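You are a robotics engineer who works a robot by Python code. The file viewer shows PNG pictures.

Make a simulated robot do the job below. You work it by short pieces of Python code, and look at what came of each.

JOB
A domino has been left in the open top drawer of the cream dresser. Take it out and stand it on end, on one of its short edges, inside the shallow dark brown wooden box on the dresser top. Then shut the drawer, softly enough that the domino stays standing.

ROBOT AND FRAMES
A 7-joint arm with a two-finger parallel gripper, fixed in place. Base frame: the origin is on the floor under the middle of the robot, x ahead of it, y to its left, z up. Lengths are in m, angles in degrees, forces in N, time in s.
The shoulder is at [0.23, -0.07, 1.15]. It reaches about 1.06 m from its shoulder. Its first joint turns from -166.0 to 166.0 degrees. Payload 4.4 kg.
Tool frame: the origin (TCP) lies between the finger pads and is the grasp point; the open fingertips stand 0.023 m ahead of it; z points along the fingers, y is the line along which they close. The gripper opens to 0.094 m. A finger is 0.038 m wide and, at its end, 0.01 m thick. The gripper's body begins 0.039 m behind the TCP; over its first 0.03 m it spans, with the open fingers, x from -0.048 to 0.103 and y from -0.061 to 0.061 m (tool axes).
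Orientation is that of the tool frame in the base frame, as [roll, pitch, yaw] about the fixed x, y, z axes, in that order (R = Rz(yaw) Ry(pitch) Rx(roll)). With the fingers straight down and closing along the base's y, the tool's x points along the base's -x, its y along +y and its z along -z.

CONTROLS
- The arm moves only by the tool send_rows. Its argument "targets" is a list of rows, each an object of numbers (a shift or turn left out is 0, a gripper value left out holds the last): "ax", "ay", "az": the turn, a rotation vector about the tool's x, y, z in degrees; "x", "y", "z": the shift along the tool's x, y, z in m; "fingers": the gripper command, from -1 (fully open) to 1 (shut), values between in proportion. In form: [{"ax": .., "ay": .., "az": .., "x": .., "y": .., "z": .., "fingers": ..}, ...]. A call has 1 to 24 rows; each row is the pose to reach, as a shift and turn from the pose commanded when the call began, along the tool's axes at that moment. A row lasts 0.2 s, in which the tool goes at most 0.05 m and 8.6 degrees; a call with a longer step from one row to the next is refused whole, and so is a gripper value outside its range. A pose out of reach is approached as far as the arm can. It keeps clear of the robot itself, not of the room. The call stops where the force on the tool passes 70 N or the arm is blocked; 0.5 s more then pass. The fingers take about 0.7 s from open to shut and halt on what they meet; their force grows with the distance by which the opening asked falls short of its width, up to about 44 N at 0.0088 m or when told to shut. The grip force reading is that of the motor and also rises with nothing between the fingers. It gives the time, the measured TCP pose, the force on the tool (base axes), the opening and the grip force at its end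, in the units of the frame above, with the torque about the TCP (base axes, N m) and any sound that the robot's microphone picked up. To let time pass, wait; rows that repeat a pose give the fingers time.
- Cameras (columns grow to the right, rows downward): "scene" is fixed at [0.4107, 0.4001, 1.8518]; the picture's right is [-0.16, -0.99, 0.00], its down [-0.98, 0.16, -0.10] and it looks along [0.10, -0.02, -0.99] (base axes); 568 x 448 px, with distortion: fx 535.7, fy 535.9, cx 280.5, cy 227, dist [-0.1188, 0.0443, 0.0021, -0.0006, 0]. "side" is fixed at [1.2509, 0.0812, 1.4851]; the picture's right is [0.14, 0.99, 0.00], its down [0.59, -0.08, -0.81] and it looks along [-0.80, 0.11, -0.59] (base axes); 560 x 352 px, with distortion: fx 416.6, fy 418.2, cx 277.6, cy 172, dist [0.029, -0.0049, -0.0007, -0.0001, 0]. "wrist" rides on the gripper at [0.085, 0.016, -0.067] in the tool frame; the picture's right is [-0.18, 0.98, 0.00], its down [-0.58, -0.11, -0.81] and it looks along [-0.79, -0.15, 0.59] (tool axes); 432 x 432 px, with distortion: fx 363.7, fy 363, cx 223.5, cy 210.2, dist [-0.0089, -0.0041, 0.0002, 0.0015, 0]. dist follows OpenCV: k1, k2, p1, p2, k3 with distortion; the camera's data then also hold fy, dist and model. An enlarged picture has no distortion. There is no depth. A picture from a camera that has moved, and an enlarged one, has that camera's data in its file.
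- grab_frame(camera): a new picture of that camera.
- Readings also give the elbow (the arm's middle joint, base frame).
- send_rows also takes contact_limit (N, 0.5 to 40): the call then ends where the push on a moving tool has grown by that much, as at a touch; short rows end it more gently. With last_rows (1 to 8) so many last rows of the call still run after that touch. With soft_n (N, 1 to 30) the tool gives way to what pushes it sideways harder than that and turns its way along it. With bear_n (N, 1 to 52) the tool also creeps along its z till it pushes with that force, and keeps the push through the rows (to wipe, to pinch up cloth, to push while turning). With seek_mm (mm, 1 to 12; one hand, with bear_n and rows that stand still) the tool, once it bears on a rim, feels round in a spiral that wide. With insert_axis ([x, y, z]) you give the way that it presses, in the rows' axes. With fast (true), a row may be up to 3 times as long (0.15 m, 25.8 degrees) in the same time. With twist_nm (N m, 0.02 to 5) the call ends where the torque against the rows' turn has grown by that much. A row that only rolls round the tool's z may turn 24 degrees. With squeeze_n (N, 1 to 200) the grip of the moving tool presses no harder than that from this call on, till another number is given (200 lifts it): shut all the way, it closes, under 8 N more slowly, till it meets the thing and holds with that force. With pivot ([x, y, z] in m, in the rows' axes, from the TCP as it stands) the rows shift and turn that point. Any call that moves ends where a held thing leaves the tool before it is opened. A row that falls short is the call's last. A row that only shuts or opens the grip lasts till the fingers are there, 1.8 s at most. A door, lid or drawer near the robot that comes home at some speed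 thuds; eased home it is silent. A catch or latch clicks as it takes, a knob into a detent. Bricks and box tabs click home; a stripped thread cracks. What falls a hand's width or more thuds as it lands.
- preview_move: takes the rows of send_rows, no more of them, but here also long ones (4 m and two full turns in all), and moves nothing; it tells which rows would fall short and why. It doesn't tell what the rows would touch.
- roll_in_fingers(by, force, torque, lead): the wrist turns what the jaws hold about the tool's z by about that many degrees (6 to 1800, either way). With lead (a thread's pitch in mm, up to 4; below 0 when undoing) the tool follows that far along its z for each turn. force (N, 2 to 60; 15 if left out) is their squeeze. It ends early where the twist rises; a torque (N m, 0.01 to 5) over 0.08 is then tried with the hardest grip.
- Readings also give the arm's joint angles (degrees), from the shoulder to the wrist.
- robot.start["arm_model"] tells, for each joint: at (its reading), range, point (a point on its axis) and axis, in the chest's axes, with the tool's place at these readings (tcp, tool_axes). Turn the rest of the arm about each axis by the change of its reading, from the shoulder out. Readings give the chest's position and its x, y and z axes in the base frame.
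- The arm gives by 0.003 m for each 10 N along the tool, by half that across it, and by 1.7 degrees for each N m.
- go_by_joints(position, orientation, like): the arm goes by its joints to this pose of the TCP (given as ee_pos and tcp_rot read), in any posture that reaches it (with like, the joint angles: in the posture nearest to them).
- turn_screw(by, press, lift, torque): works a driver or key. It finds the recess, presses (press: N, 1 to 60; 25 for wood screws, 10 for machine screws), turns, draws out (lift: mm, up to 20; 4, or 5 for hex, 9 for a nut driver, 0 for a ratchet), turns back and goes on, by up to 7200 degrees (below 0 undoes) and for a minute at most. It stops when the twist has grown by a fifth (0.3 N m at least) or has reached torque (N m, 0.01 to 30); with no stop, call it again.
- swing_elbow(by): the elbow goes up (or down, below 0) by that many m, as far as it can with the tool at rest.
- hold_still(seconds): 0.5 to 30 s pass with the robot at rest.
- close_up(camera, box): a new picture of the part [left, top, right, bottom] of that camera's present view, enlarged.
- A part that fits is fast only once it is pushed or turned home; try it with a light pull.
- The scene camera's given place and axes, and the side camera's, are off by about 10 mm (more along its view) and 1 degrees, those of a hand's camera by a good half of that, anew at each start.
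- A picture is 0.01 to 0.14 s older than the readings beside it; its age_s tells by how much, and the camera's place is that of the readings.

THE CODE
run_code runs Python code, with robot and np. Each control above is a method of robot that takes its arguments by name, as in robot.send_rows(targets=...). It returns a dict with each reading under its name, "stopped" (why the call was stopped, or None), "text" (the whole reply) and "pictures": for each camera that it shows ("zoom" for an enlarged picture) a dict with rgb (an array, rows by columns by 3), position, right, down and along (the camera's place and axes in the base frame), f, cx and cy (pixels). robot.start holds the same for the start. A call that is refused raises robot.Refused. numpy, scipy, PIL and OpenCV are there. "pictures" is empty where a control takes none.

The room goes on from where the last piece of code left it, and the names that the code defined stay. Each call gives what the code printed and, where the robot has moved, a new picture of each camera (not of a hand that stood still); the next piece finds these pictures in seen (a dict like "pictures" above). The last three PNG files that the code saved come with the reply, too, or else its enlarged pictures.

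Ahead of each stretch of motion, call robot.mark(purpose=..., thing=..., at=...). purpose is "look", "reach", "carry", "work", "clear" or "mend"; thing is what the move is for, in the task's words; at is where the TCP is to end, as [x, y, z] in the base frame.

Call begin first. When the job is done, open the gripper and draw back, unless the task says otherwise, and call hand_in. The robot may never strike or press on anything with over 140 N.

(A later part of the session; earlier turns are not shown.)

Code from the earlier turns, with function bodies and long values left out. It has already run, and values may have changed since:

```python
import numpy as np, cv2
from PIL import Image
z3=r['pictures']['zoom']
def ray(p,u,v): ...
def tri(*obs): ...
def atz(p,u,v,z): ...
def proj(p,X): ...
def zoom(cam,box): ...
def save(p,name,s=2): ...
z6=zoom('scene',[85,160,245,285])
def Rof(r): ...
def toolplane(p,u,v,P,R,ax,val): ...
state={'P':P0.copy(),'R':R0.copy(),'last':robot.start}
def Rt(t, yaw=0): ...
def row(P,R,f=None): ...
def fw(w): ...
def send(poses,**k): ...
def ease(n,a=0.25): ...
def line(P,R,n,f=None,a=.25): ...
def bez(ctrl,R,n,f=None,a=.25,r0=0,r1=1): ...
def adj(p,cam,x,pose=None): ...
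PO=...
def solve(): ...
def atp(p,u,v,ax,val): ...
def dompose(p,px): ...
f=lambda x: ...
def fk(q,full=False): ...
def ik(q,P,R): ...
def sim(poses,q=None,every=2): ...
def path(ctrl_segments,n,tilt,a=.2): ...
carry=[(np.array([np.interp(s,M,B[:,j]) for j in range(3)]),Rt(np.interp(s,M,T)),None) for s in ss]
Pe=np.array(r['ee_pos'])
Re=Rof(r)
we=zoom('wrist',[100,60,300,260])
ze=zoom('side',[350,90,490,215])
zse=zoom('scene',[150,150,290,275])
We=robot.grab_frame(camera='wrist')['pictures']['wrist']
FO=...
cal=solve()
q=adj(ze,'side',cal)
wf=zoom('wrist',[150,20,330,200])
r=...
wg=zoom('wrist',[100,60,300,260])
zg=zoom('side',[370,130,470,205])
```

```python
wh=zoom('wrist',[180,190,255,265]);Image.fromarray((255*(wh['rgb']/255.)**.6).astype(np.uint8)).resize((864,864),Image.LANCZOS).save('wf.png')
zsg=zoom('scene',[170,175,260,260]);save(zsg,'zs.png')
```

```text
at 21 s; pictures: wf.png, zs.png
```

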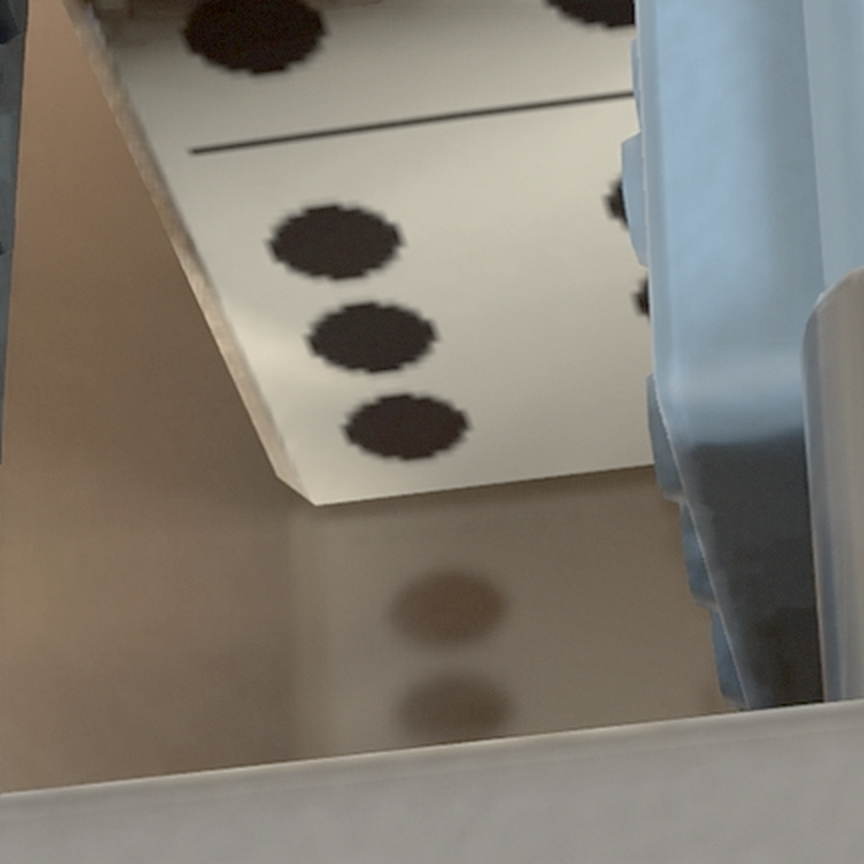

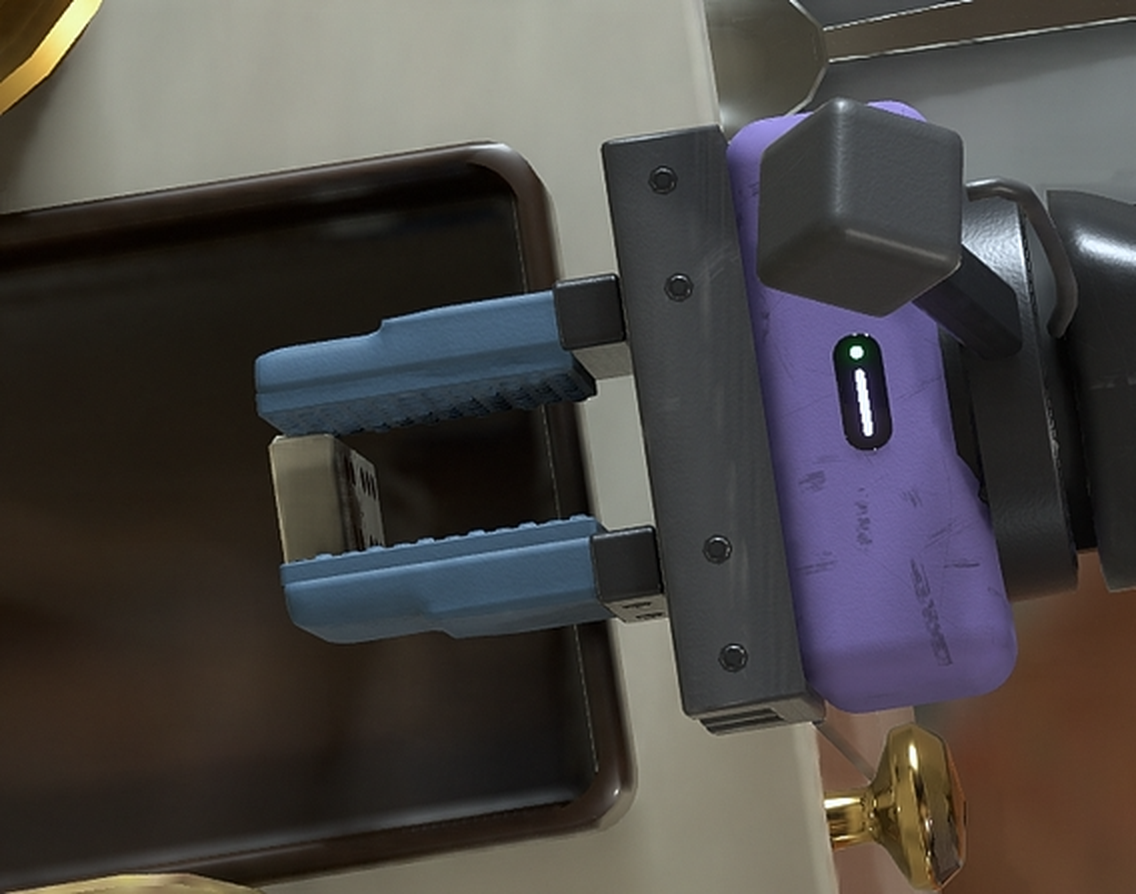

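```python
state['P']=np.array([.531,.514,.9361]);state['R']=Rt(90)
robot.mark(purpose='clear',thing='domino',at=[.535,.44,.95])
here=state['P'].copy()
rows=[(here,Rt(90),fw(w)) for w in (.028,.036,.046)]+bez([[.531,.48,.9361],[.535,.44,.95]],Rt(90),6,fw(.046),a=.5)
r=send(rows)
zg=zoom('side',[385,145,465,205]);save(zg,'ze.png')
q=adj(z3,'side',cal);print('handle',atp(q,122,213,1,.222),atp(q,137,293,1,.222),atp(q,133,245,1,.222))
```

```text
t: 23.5
ee_pos: [0.5329, 0.4394, 0.9504]
tcp_rot: [-151.3, -89.6, 61.3]
wrist_force: [-0.5, 0.0, 0.2]
ft_torque: [0.03, -0.03, -0.01]
gripper_width: 0.0464
grasp_force: 0.0
joint angles: [11.6, 104.4, 70.9, 124.1, -36.0, -27.2, 105.1]
elbow: [0.6781, -0.1243, 1.023]
joints allow a turn about the tool's z of: [100.0, -360.0]
chest position: [0.2317, -0.0001, 1.1495]
chest axes: [[1.0, 0.0, -0.0014], [0.0, 1.0, 0.0], [0.0014, 0.0, 1.0]]
handle [0.651 0.222 0.727] [0.7368 0.222  0.704 ] [0.7078 0.222  0.7455]
at 24 s; pictures: scene, wrist, side, ze.png
```

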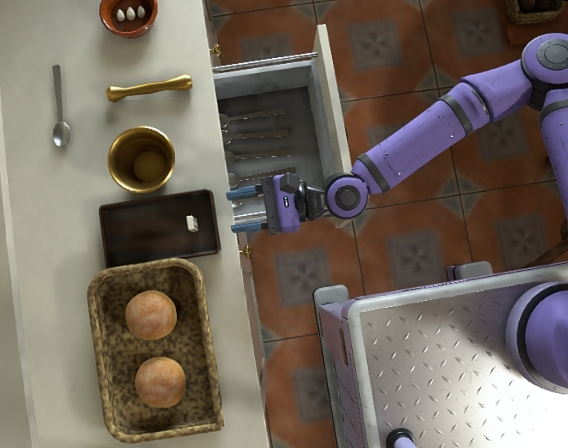

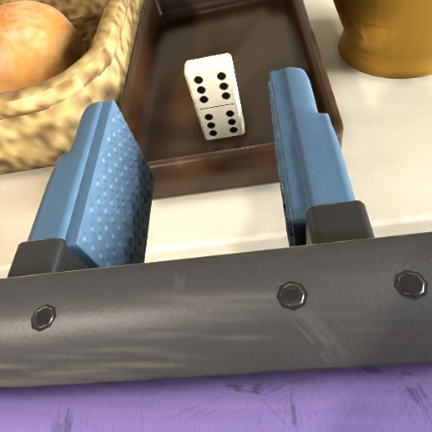

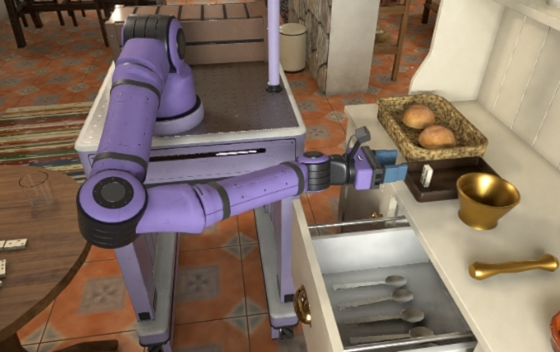

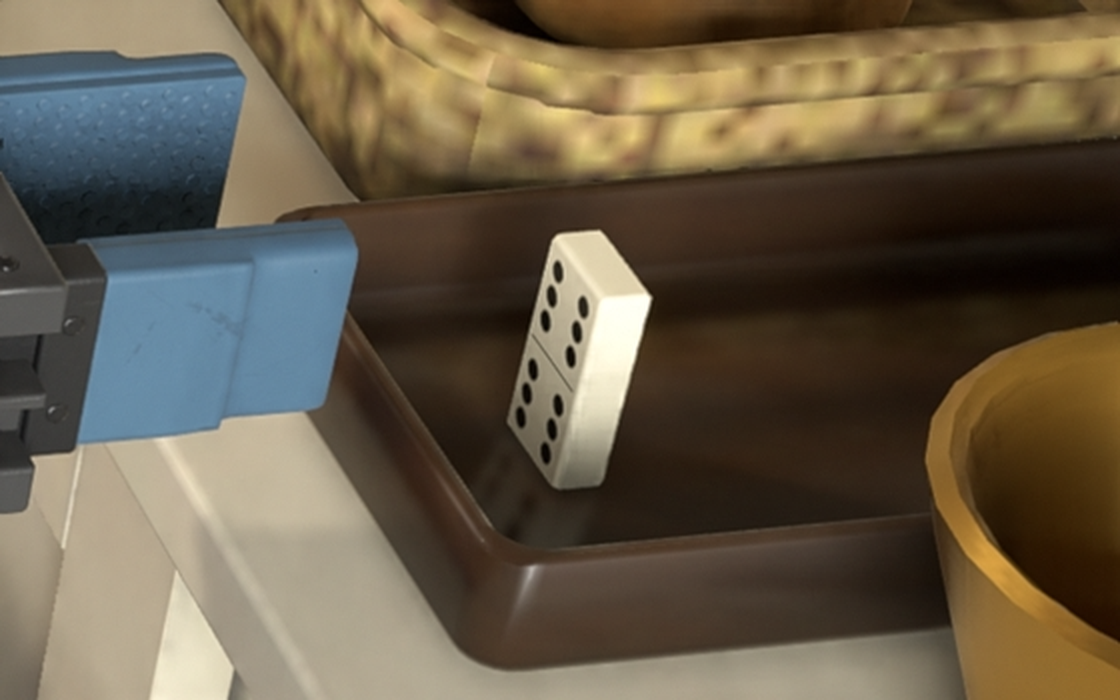

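```python
go=bez([[.60,.28,.99],[.70,.13,.98],[.70,.14,.85],[.70,.175,.805]],Rt(50),16,None,r1=.75)
qq=sim(go)
# clearance of hand points to the drawer front slab
HP=np.array([(x,y,z) for x,z in [(.019,.023),(-.019,.023),(0,.023),(-.019,0),(.019,0),(-.048,-.039),(-.048,-.07),(.025,-.039),(.103,-.05),(.115,-.067)] for y in (0,)])
def dist_front(X): return np.hypot(max(.2224-X[1],0,X[1]-.24),max(X[2]-.857,0))
print([round(min(dist_front(p[0]+p[1]@h) for h in HP),3) for p in go])
sim([([.70,y,.805],Rt(50)) for y in np.linspace(.18,.44,8)],qq)
print(robot.preview_move(targets=[row(*p) for p in go])['text'])
zk=zoom('side',[350,180,440,245]);save(zk,'ze.png')
zl=zoom('scene',[215,215,295,285]);save(zl,'zs.png')
zm=zoom('scene',[185,15,255,85]);save(zm,'zm.png')
```

```text
[0.542 0.423 0.954] [ 14. 102.  70. 125. -35. -26. 106.] elbow [ 0.68 -0.14  1.04] wrist [0.54 0.25 0.96]
[0.564 0.374 0.963] [ 19.  93.  68. 129. -29. -23. 107.] elbow [ 0.68 -0.18  1.11] wrist [0.56 0.2  0.99]
[0.597 0.309 0.968] [ 26.  83.  66. 131. -24. -16. 109.] elbow [ 0.67 -0.24  1.19] wrist [0.6  0.14 1.02]
[0.632 0.245 0.961] [ 31.  76.  64. 131. -23.  -7. 110.] elbow [ 0.64 -0.28  1.24] wrist [0.63 0.09 1.04]
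[0.668 0.188 0.933] [ 34.  72.  59. 128. -23.   1. 109.] elbow [ 0.62 -0.29  1.28] wrist [0.67 0.04 1.04]
[0.694 0.157 0.874] [ 34.  75.  53. 122. -26.   3. 107.] elbow [ 0.63 -0.29  1.25] wrist [0.69 0.02 0.99]
[0.7   0.166 0.821] [ 31.  80.  50. 118. -28.   2. 105.] elbow [ 0.64 -0.28  1.2 ] wrist [0.7  0.03 0.93]
[0.7   0.175 0.805] [ 30.  82.  49. 117. -28.   1. 105.] elbow [ 0.65 -0.27  1.19] wrist [0.7  0.04 0.92]
[np.float64(0.134), np.float64(0.123), np.float64(0.107), np.float64(0.09), np.float64(0.082), np.float64(0.079), np.float64(0.08), np.float64(0.079), np.float64(0.066), np.float64(0.055), np.float64(0.052), np.float64(0.039), np.float64(0.034), np.float64(0.027), np.float64(0.02), np.float64(0.018)]
[0.7   0.217 0.805] [ 24.  81.  49. 115. -26.  -1. 107.] elbow [ 0.67 -0.23  1.19] wrist [0.7  0.08 0.92]
[0.7   0.291 0.805] [ 14.  81.  49. 111. -22.  -4. 110.] elbow [ 0.69 -0.15  1.2 ] wrist [0.7  0.16 0.92]
[0.7   0.366 0.805] [  5.  81.  49. 105. -19.  -6. 112.] elbow [ 0.7  -0.08  1.2 ] wrist [0.7  0.23 0.92]
[0.7   0.44  0.805] [ -4.  81.  49.  98. -16.  -5. 115.] elbow [ 0.69 -0.01  1.19] wrist [0.7  0.3  0.92]
every row is in reach
at 24 s; pictures: scene, wrist, side, ze.png, zs.png, zm.png
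```

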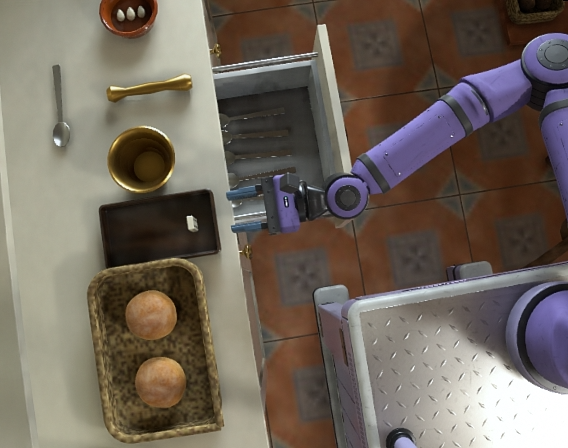

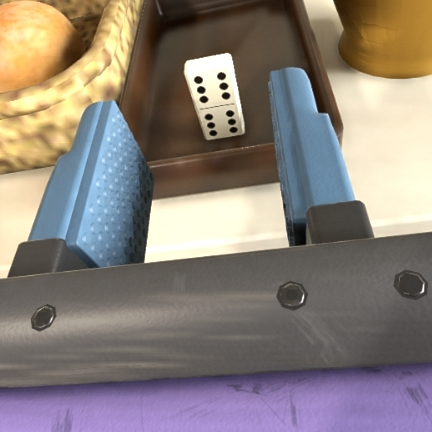

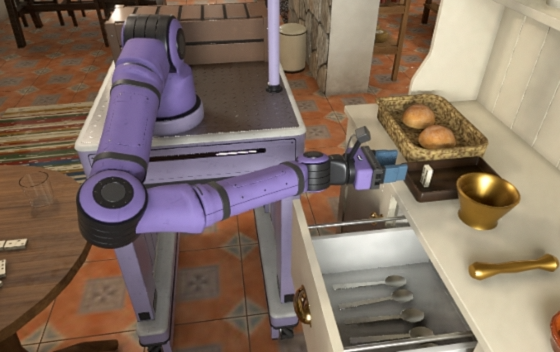

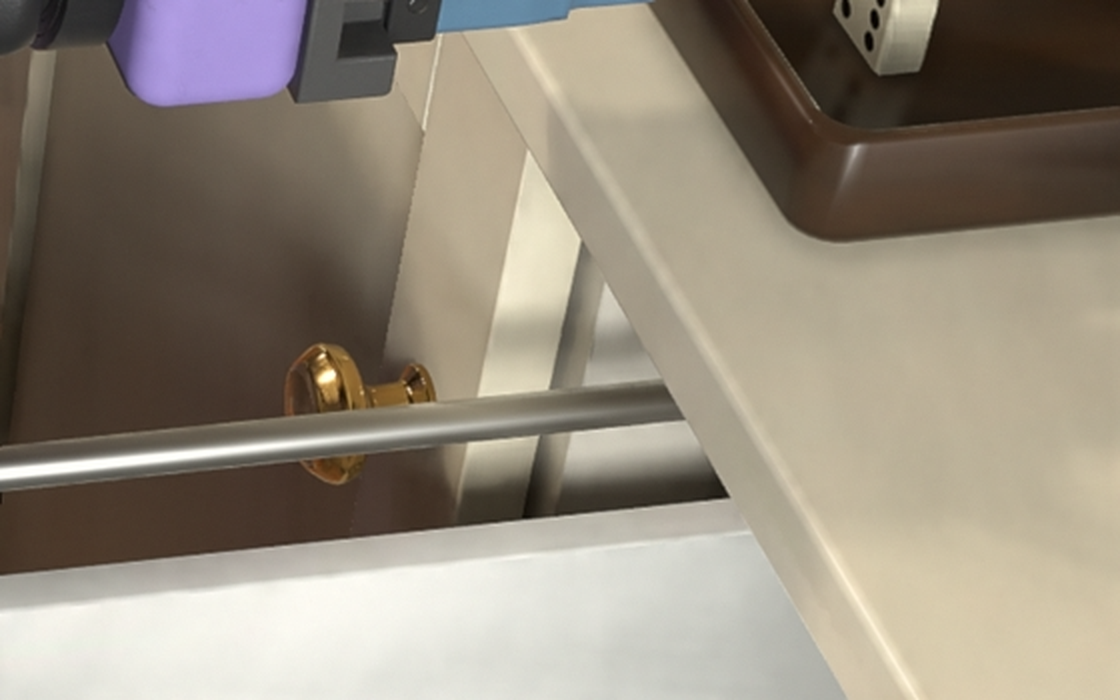

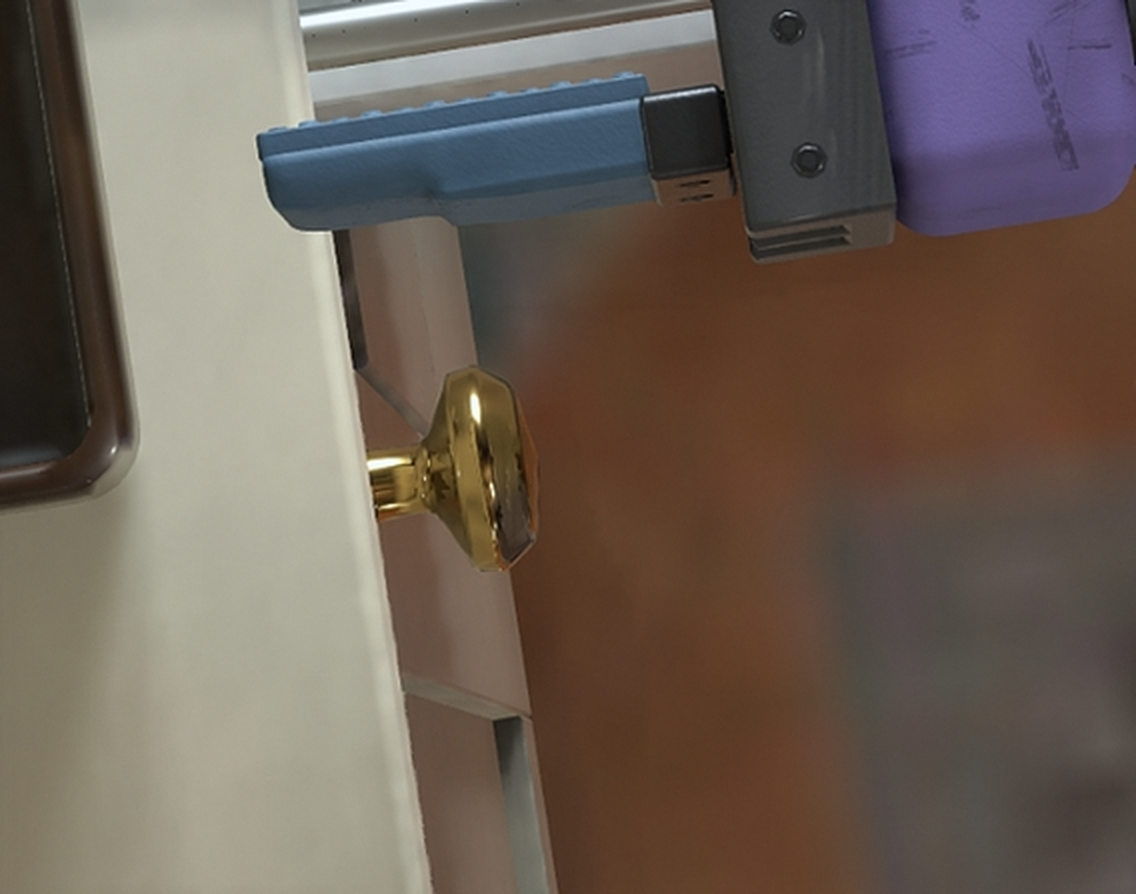

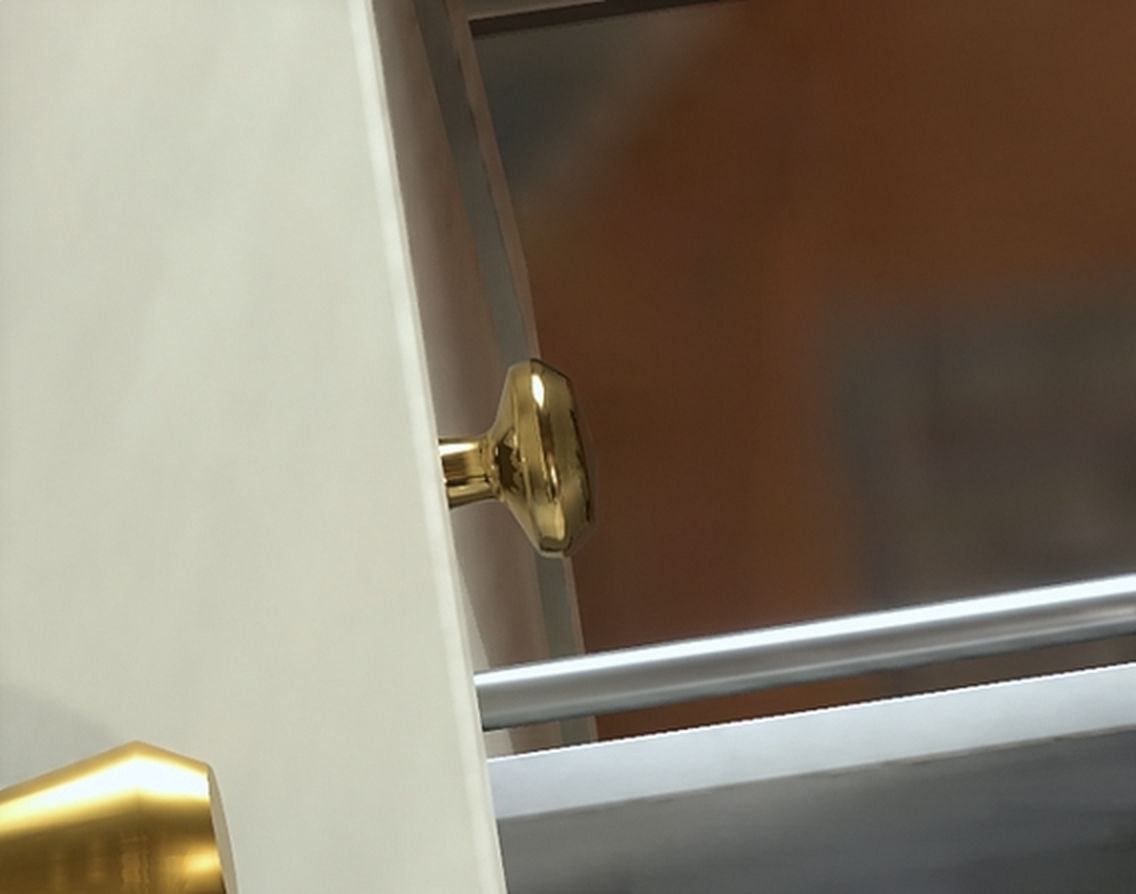

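```python
q=adj(zk,'side',cal);print('door face',atp(q,498/2,300/2,0,.503),atp(q,570/2,300/2,0,.503))
go=bez([[.60,.28,1.0],[.70,.13,.98],[.70,.14,.85],[.70,.178,.805]],Rt(62),16,None,r1=.75)
print([round(float(min(dist_front(p[0]+p[1]@h) for h in HP)),3) for p in go])
robot.mark(purpose='reach',thing='top drawer',at=[.70,.178,.805])
r=send(go)
zk=zoom('side',[240,200,400,345]);save(zk,'ze.png')
zl=zoom('scene',[290,70,400,170]);save(zl,'zs.png')
```

```text
door face [0.503  0.4706 0.7962] [0.503  0.4886 0.7939]
[0.134, 0.124, 0.108, 0.091, 0.081, 0.08, 0.078, 0.081, 0.07, 0.056, 0.05, 0.042, 0.033, 0.025, 0.018, 0.015]
t: 27.2
ee_pos: [0.6975, 0.1758, 0.8065]
tcp_rot: [180.0, -62.0, 90.0]
wrist_force: [0.4, 0.3, 0.3]
ft_torque: [0.01, -0.04, 0.01]
gripper_width: 0.0464
grasp_force: 0.0
joint angles: [39.2, 94.9, 57.6, 115.6, -35.3, 6.8, 101.7]
elbow: [0.6117, -0.3339, 1.0897]
joints allow a turn about the tool's z of: [170.0, -310.0]
chest position: [0.2325, -0.0007, 1.1497]
chest axes: [[1.0, 0.0, -0.0015], [0.0, 1.0, 0.0005], [0.0015, -0.0005, 1.0]]
at 27 s; pictures: scene, wrist, side, ze.png, zs.png
```

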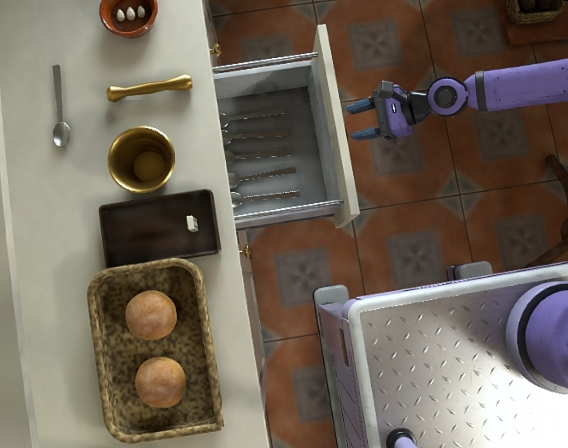

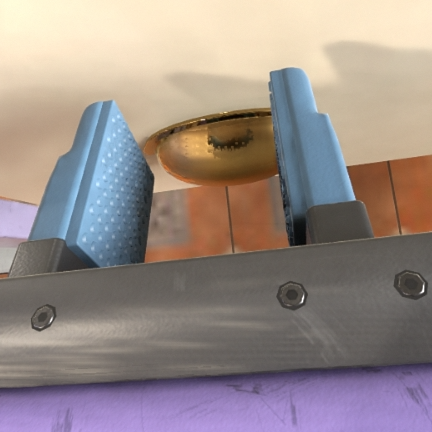

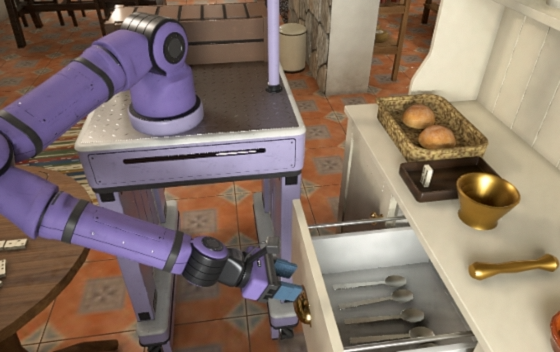

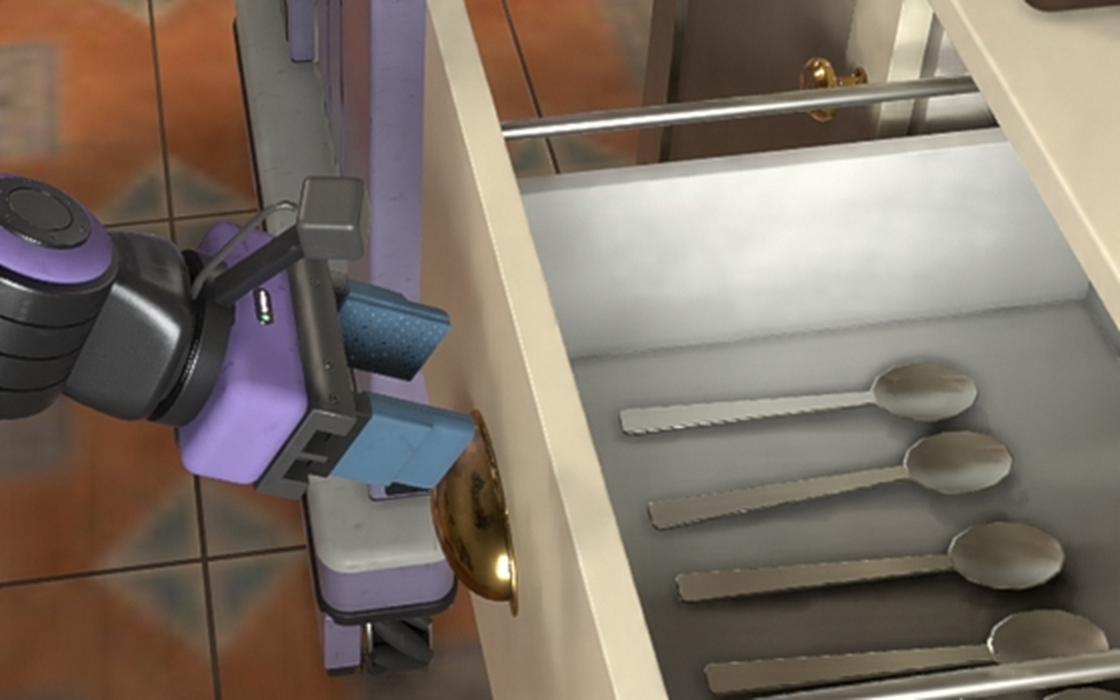

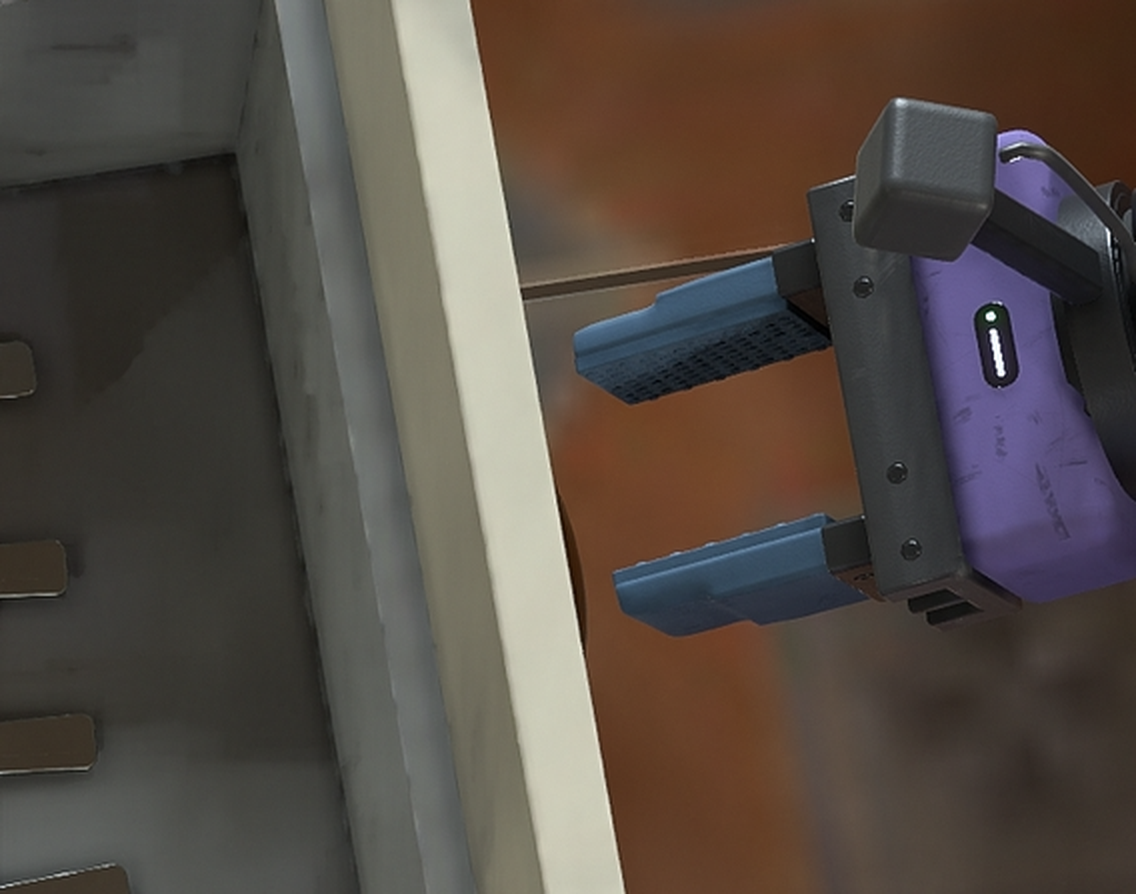

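```python
robot.mark(purpose='work',thing='top drawer',at=[.70,.442,.805])
r=send(line([.70,.395,.805],Rt(62),24,a=.22))
zk=zoom('side',[360,150,500,340]);save(zk,'ze.png')
zl=zoom('scene',[170,30,330,250]);save(zl,'zs.png')
```

```text
t: 32.2
ee_pos: [0.6988, 0.393, 0.8065]
tcp_rot: [-179.9, -62.0, 90.0]
wrist_force: [0.0, -3.7, -0.8]
ft_torque: [0.03, -0.02, 0.04]
gripper_width: 0.0465
grasp_force: 0.4
joint angles: [10.9, 93.4, 58.9, 102.8, -23.6, -5.3, 104.9]
elbow: [0.6944, -0.122, 1.0995]
joints allow a turn about the tool's z of: [180.0, -360.0]
chest position: [0.2326, -0.0002, 1.1496]
chest axes: [[1.0, 0.0, -0.0016], [0.0, 1.0, 0.0001], [0.0016, -0.0001, 1.0]]
at 32 s; pictures: scene, wrist, side, ze.png, zs.png
```

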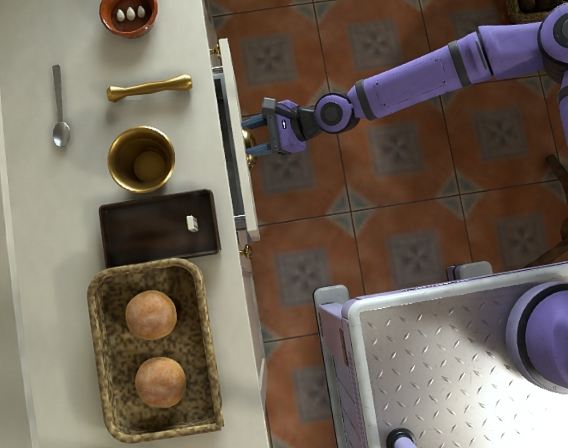

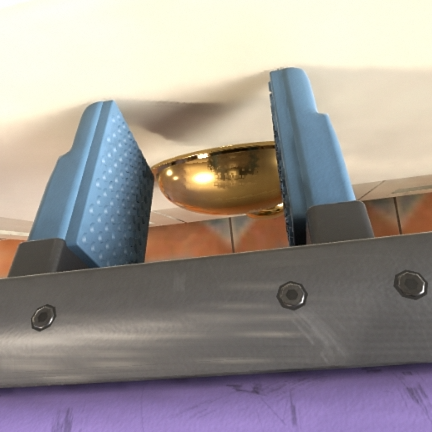

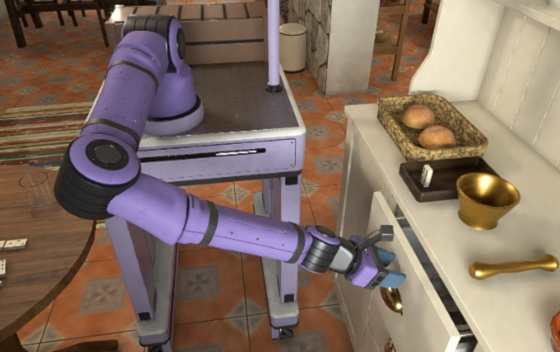

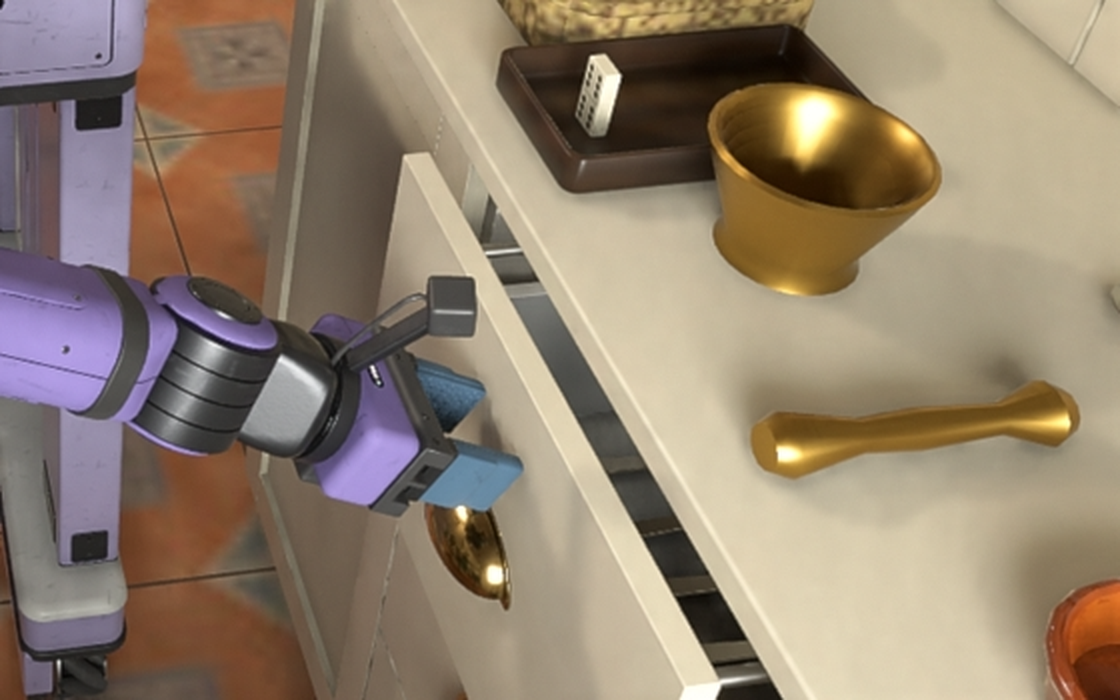

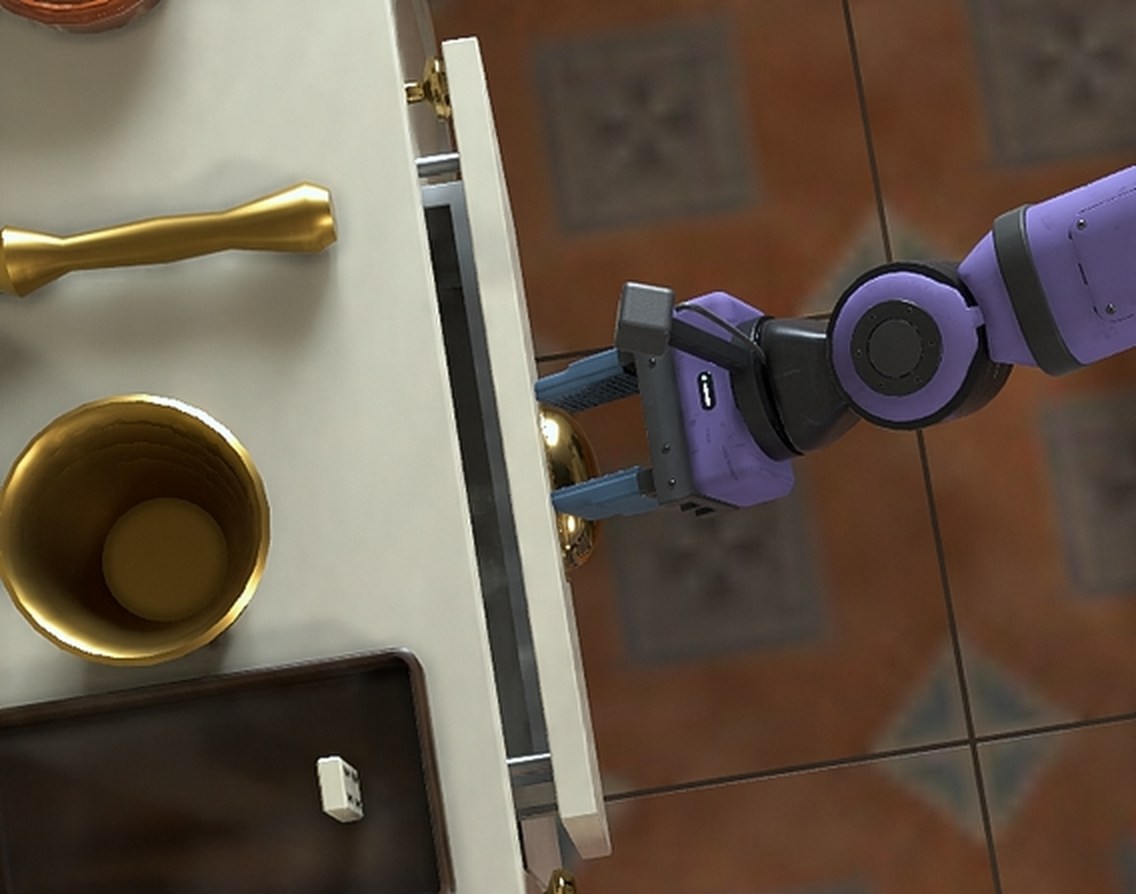

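```python
steps=[.003]+[.004]*7+[.003,.0025,.002,.0016]+[.0013]*12
print(sum(steps))
r=send([([.70,.395+s,.805],Rt(62),None) for s in np.cumsum(steps)],contact_limit=7)
zk=zoom('side',[360,150,500,340]);save(zk,'ze.png')
zl=zoom('scene',[170,30,330,250]);save(zl,'zs.png')
zn=zoom('side',[360,165,440,235]);save(zn,'zn.png')
```

```text
0.0557
t: 37.2
ee_pos: [0.6992, 0.4424, 0.8066]
tcp_rot: [-179.9, -62.0, 89.9]
wrist_force: [0.3, -3.3, -0.1]
ft_torque: [0.03, 0.01, 0.0]
gripper_width: 0.0463
grasp_force: 0.2
joint angles: [4.6, 93.2, 59.2, 97.9, -26.0, -5.9, 110.8]
elbow: [0.694, -0.0719, 1.1009]
joints allow a turn about the tool's z of: [180.0, -360.0]
chest position: [0.232, 0.0007, 1.1498]
chest axes: [[1.0, 0.0001, -0.0016], [-0.0001, 1.0, -0.0001], [0.0016, 0.0001, 1.0]]
heard: click
stopped in row 23: the force on the tool changed by as much as was asked; the commanded pose now lies on the row's line, as far along as the tool got
at 37 s; pictures: scene, wrist, side, ze.png, zs.png, zn.png
```

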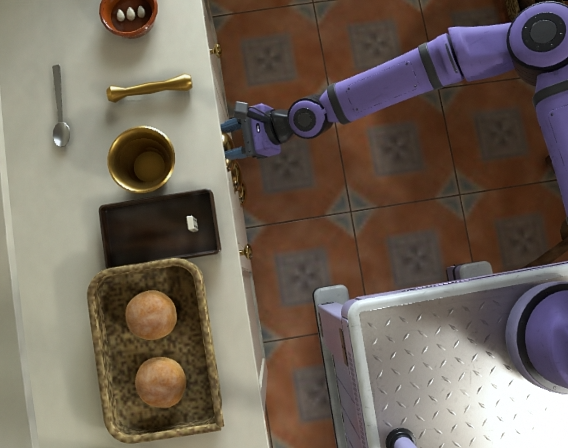

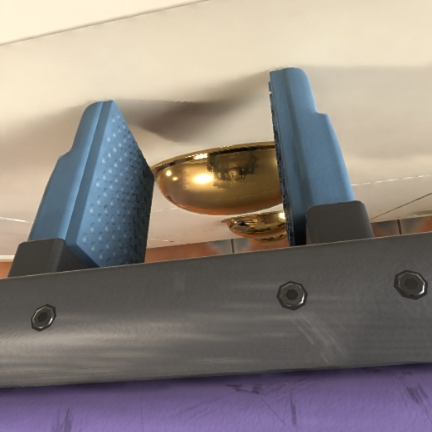

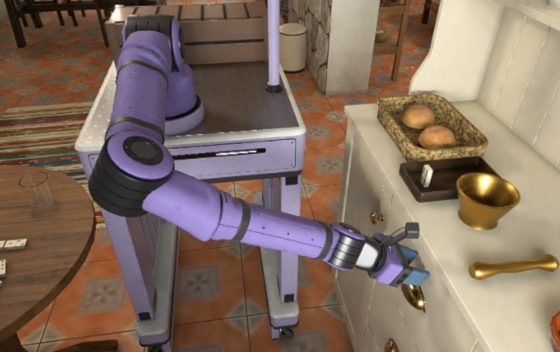

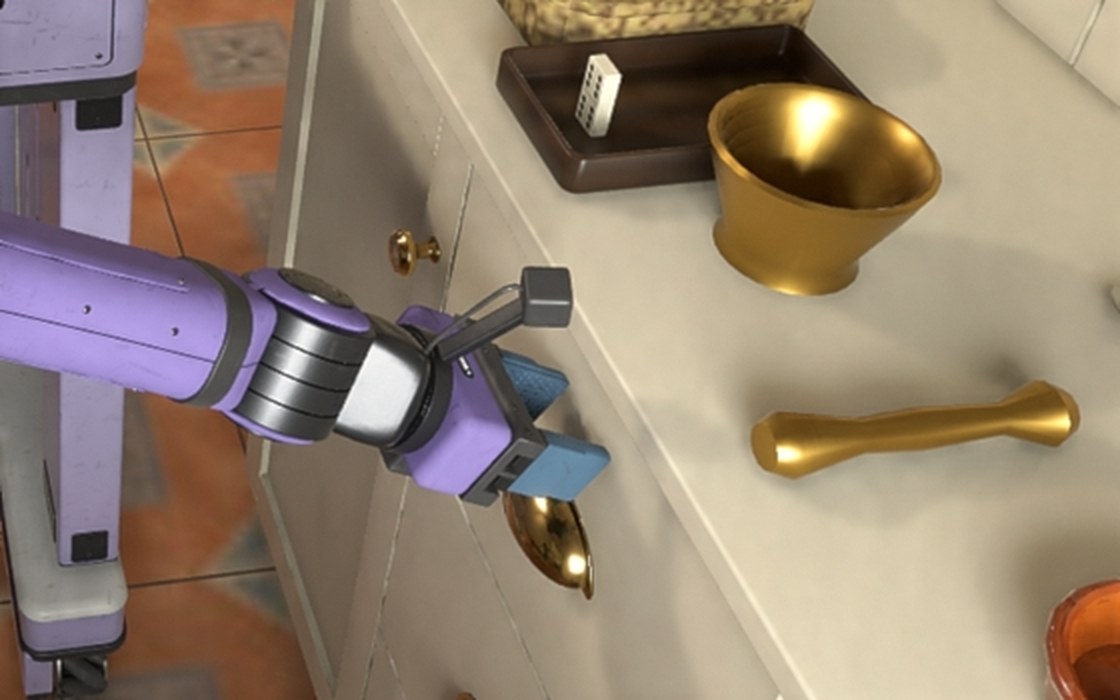

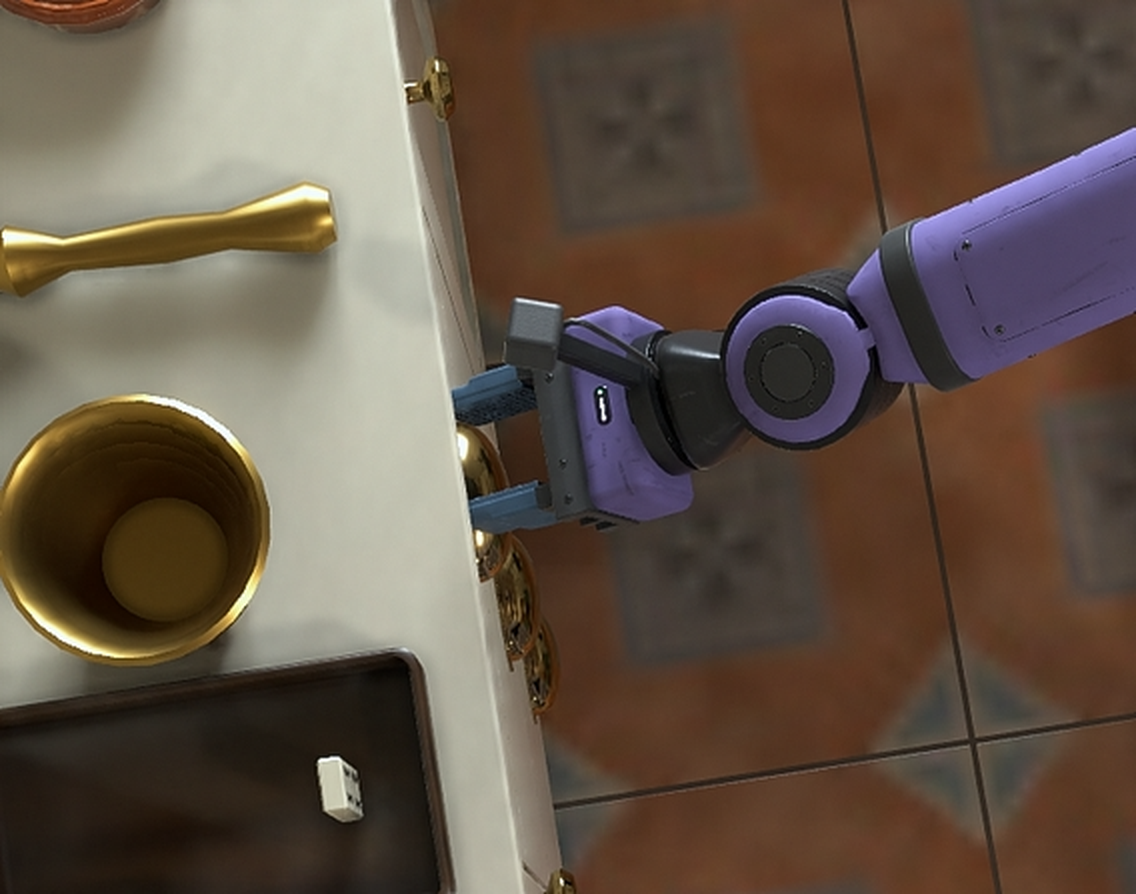

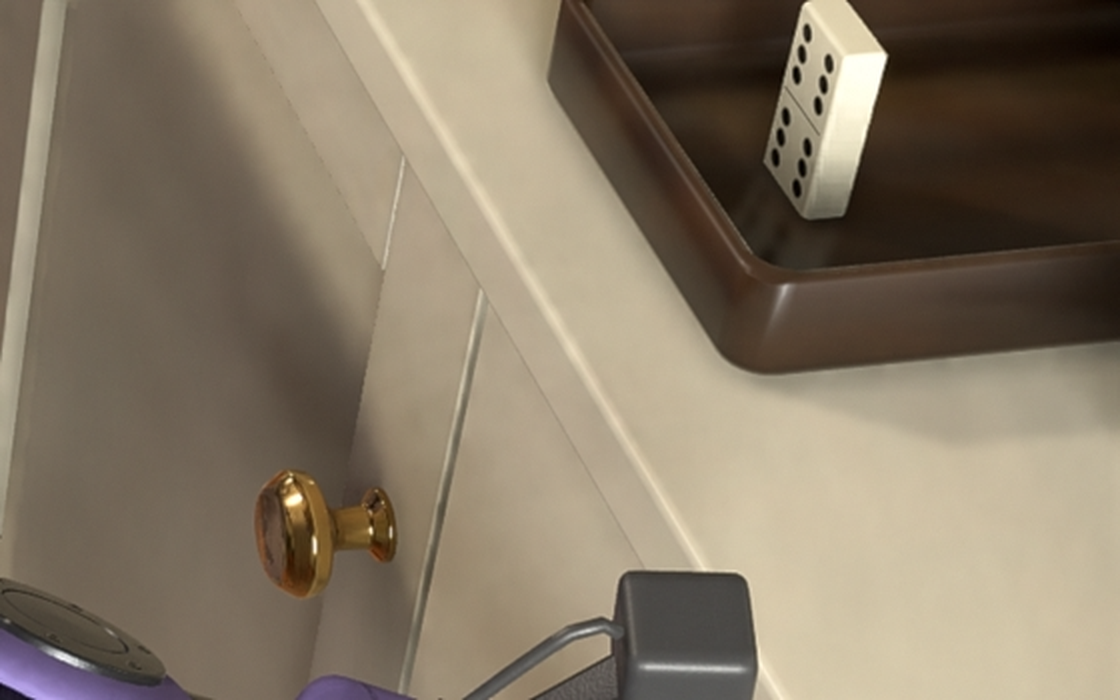

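```python
state['P']=np.array([.70,.4435,.805]);state['R']=Rt(62)
robot.mark(purpose='clear',thing='top drawer',at=[.70,.28,.90])
rows=bez([[.70,.37,.815],[.70,.28,.90]],Rt(62),9,None,a=.4)
rows=[(p,R,(-1 if i>=2 else None)) for i,(p,R,f) in enumerate(rows)]
r=send(rows)
zk=zoom('side',[340,145,520,350]);save(zk,'ze.png')
```

```text
t: 39.5
ee_pos: [0.6977, 0.28, 0.902]
tcp_rot: [-179.7, -61.9, 89.8]
wrist_force: [-0.2, -0.1, -1.2]
ft_torque: [0.0, -0.02, -0.01]
gripper_width: 0.0939
grasp_force: 0.1
joint angles: [25.7, 82.9, 61.5, 117.4, -23.5, -1.6, 107.4]
elbow: [0.6655, -0.2386, 1.1887]
joints allow a turn about the tool's z of: [180.0, -360.0]
chest position: [0.2319, 0.0003, 1.1499]
chest axes: [[1.0, -0.0001, -0.0015], [0.0001, 1.0, 0.0003], [0.0015, -0.0003, 1.0]]
at 39 s; pictures: scene, wrist, side, ze.png
```

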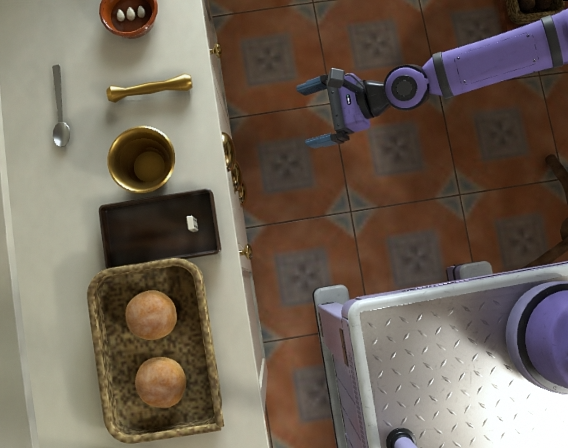

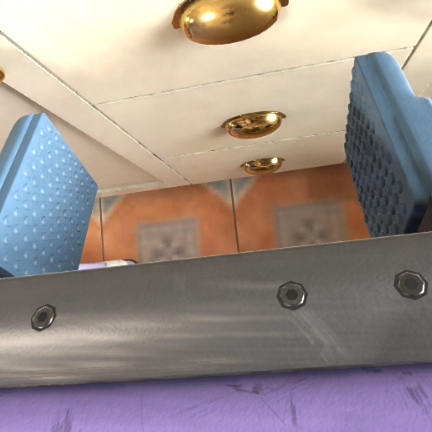

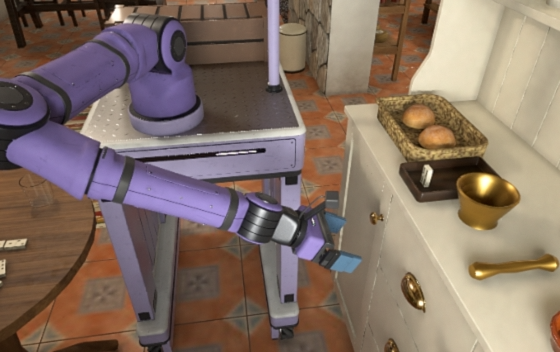

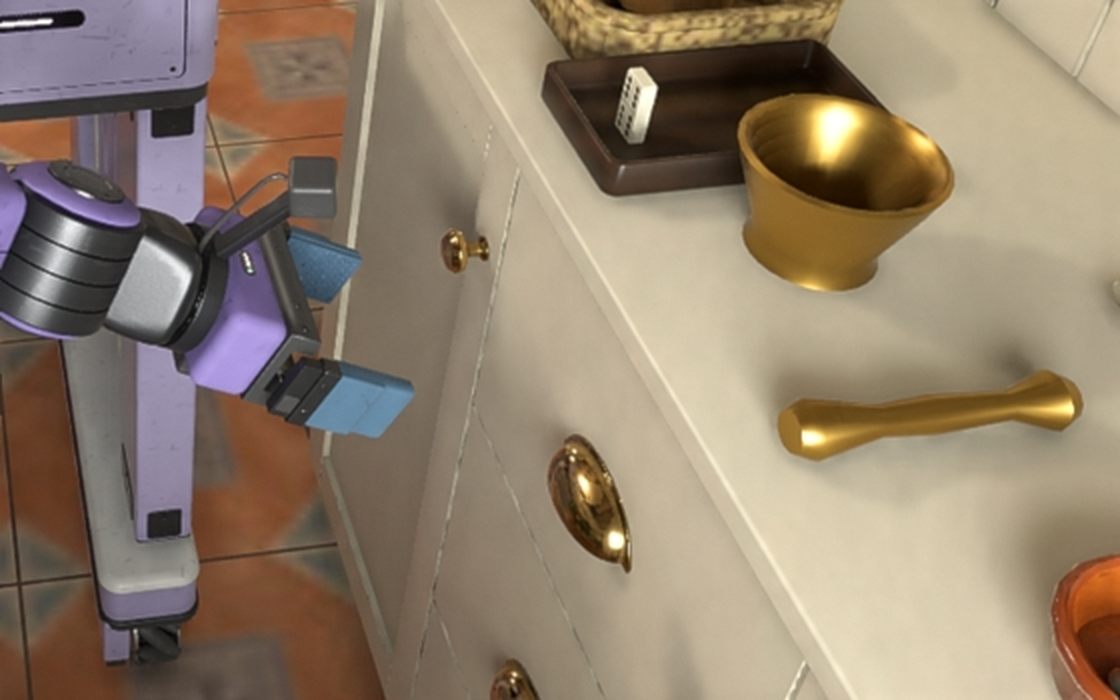

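Request:
hand_in()

```text
Handed in.
```

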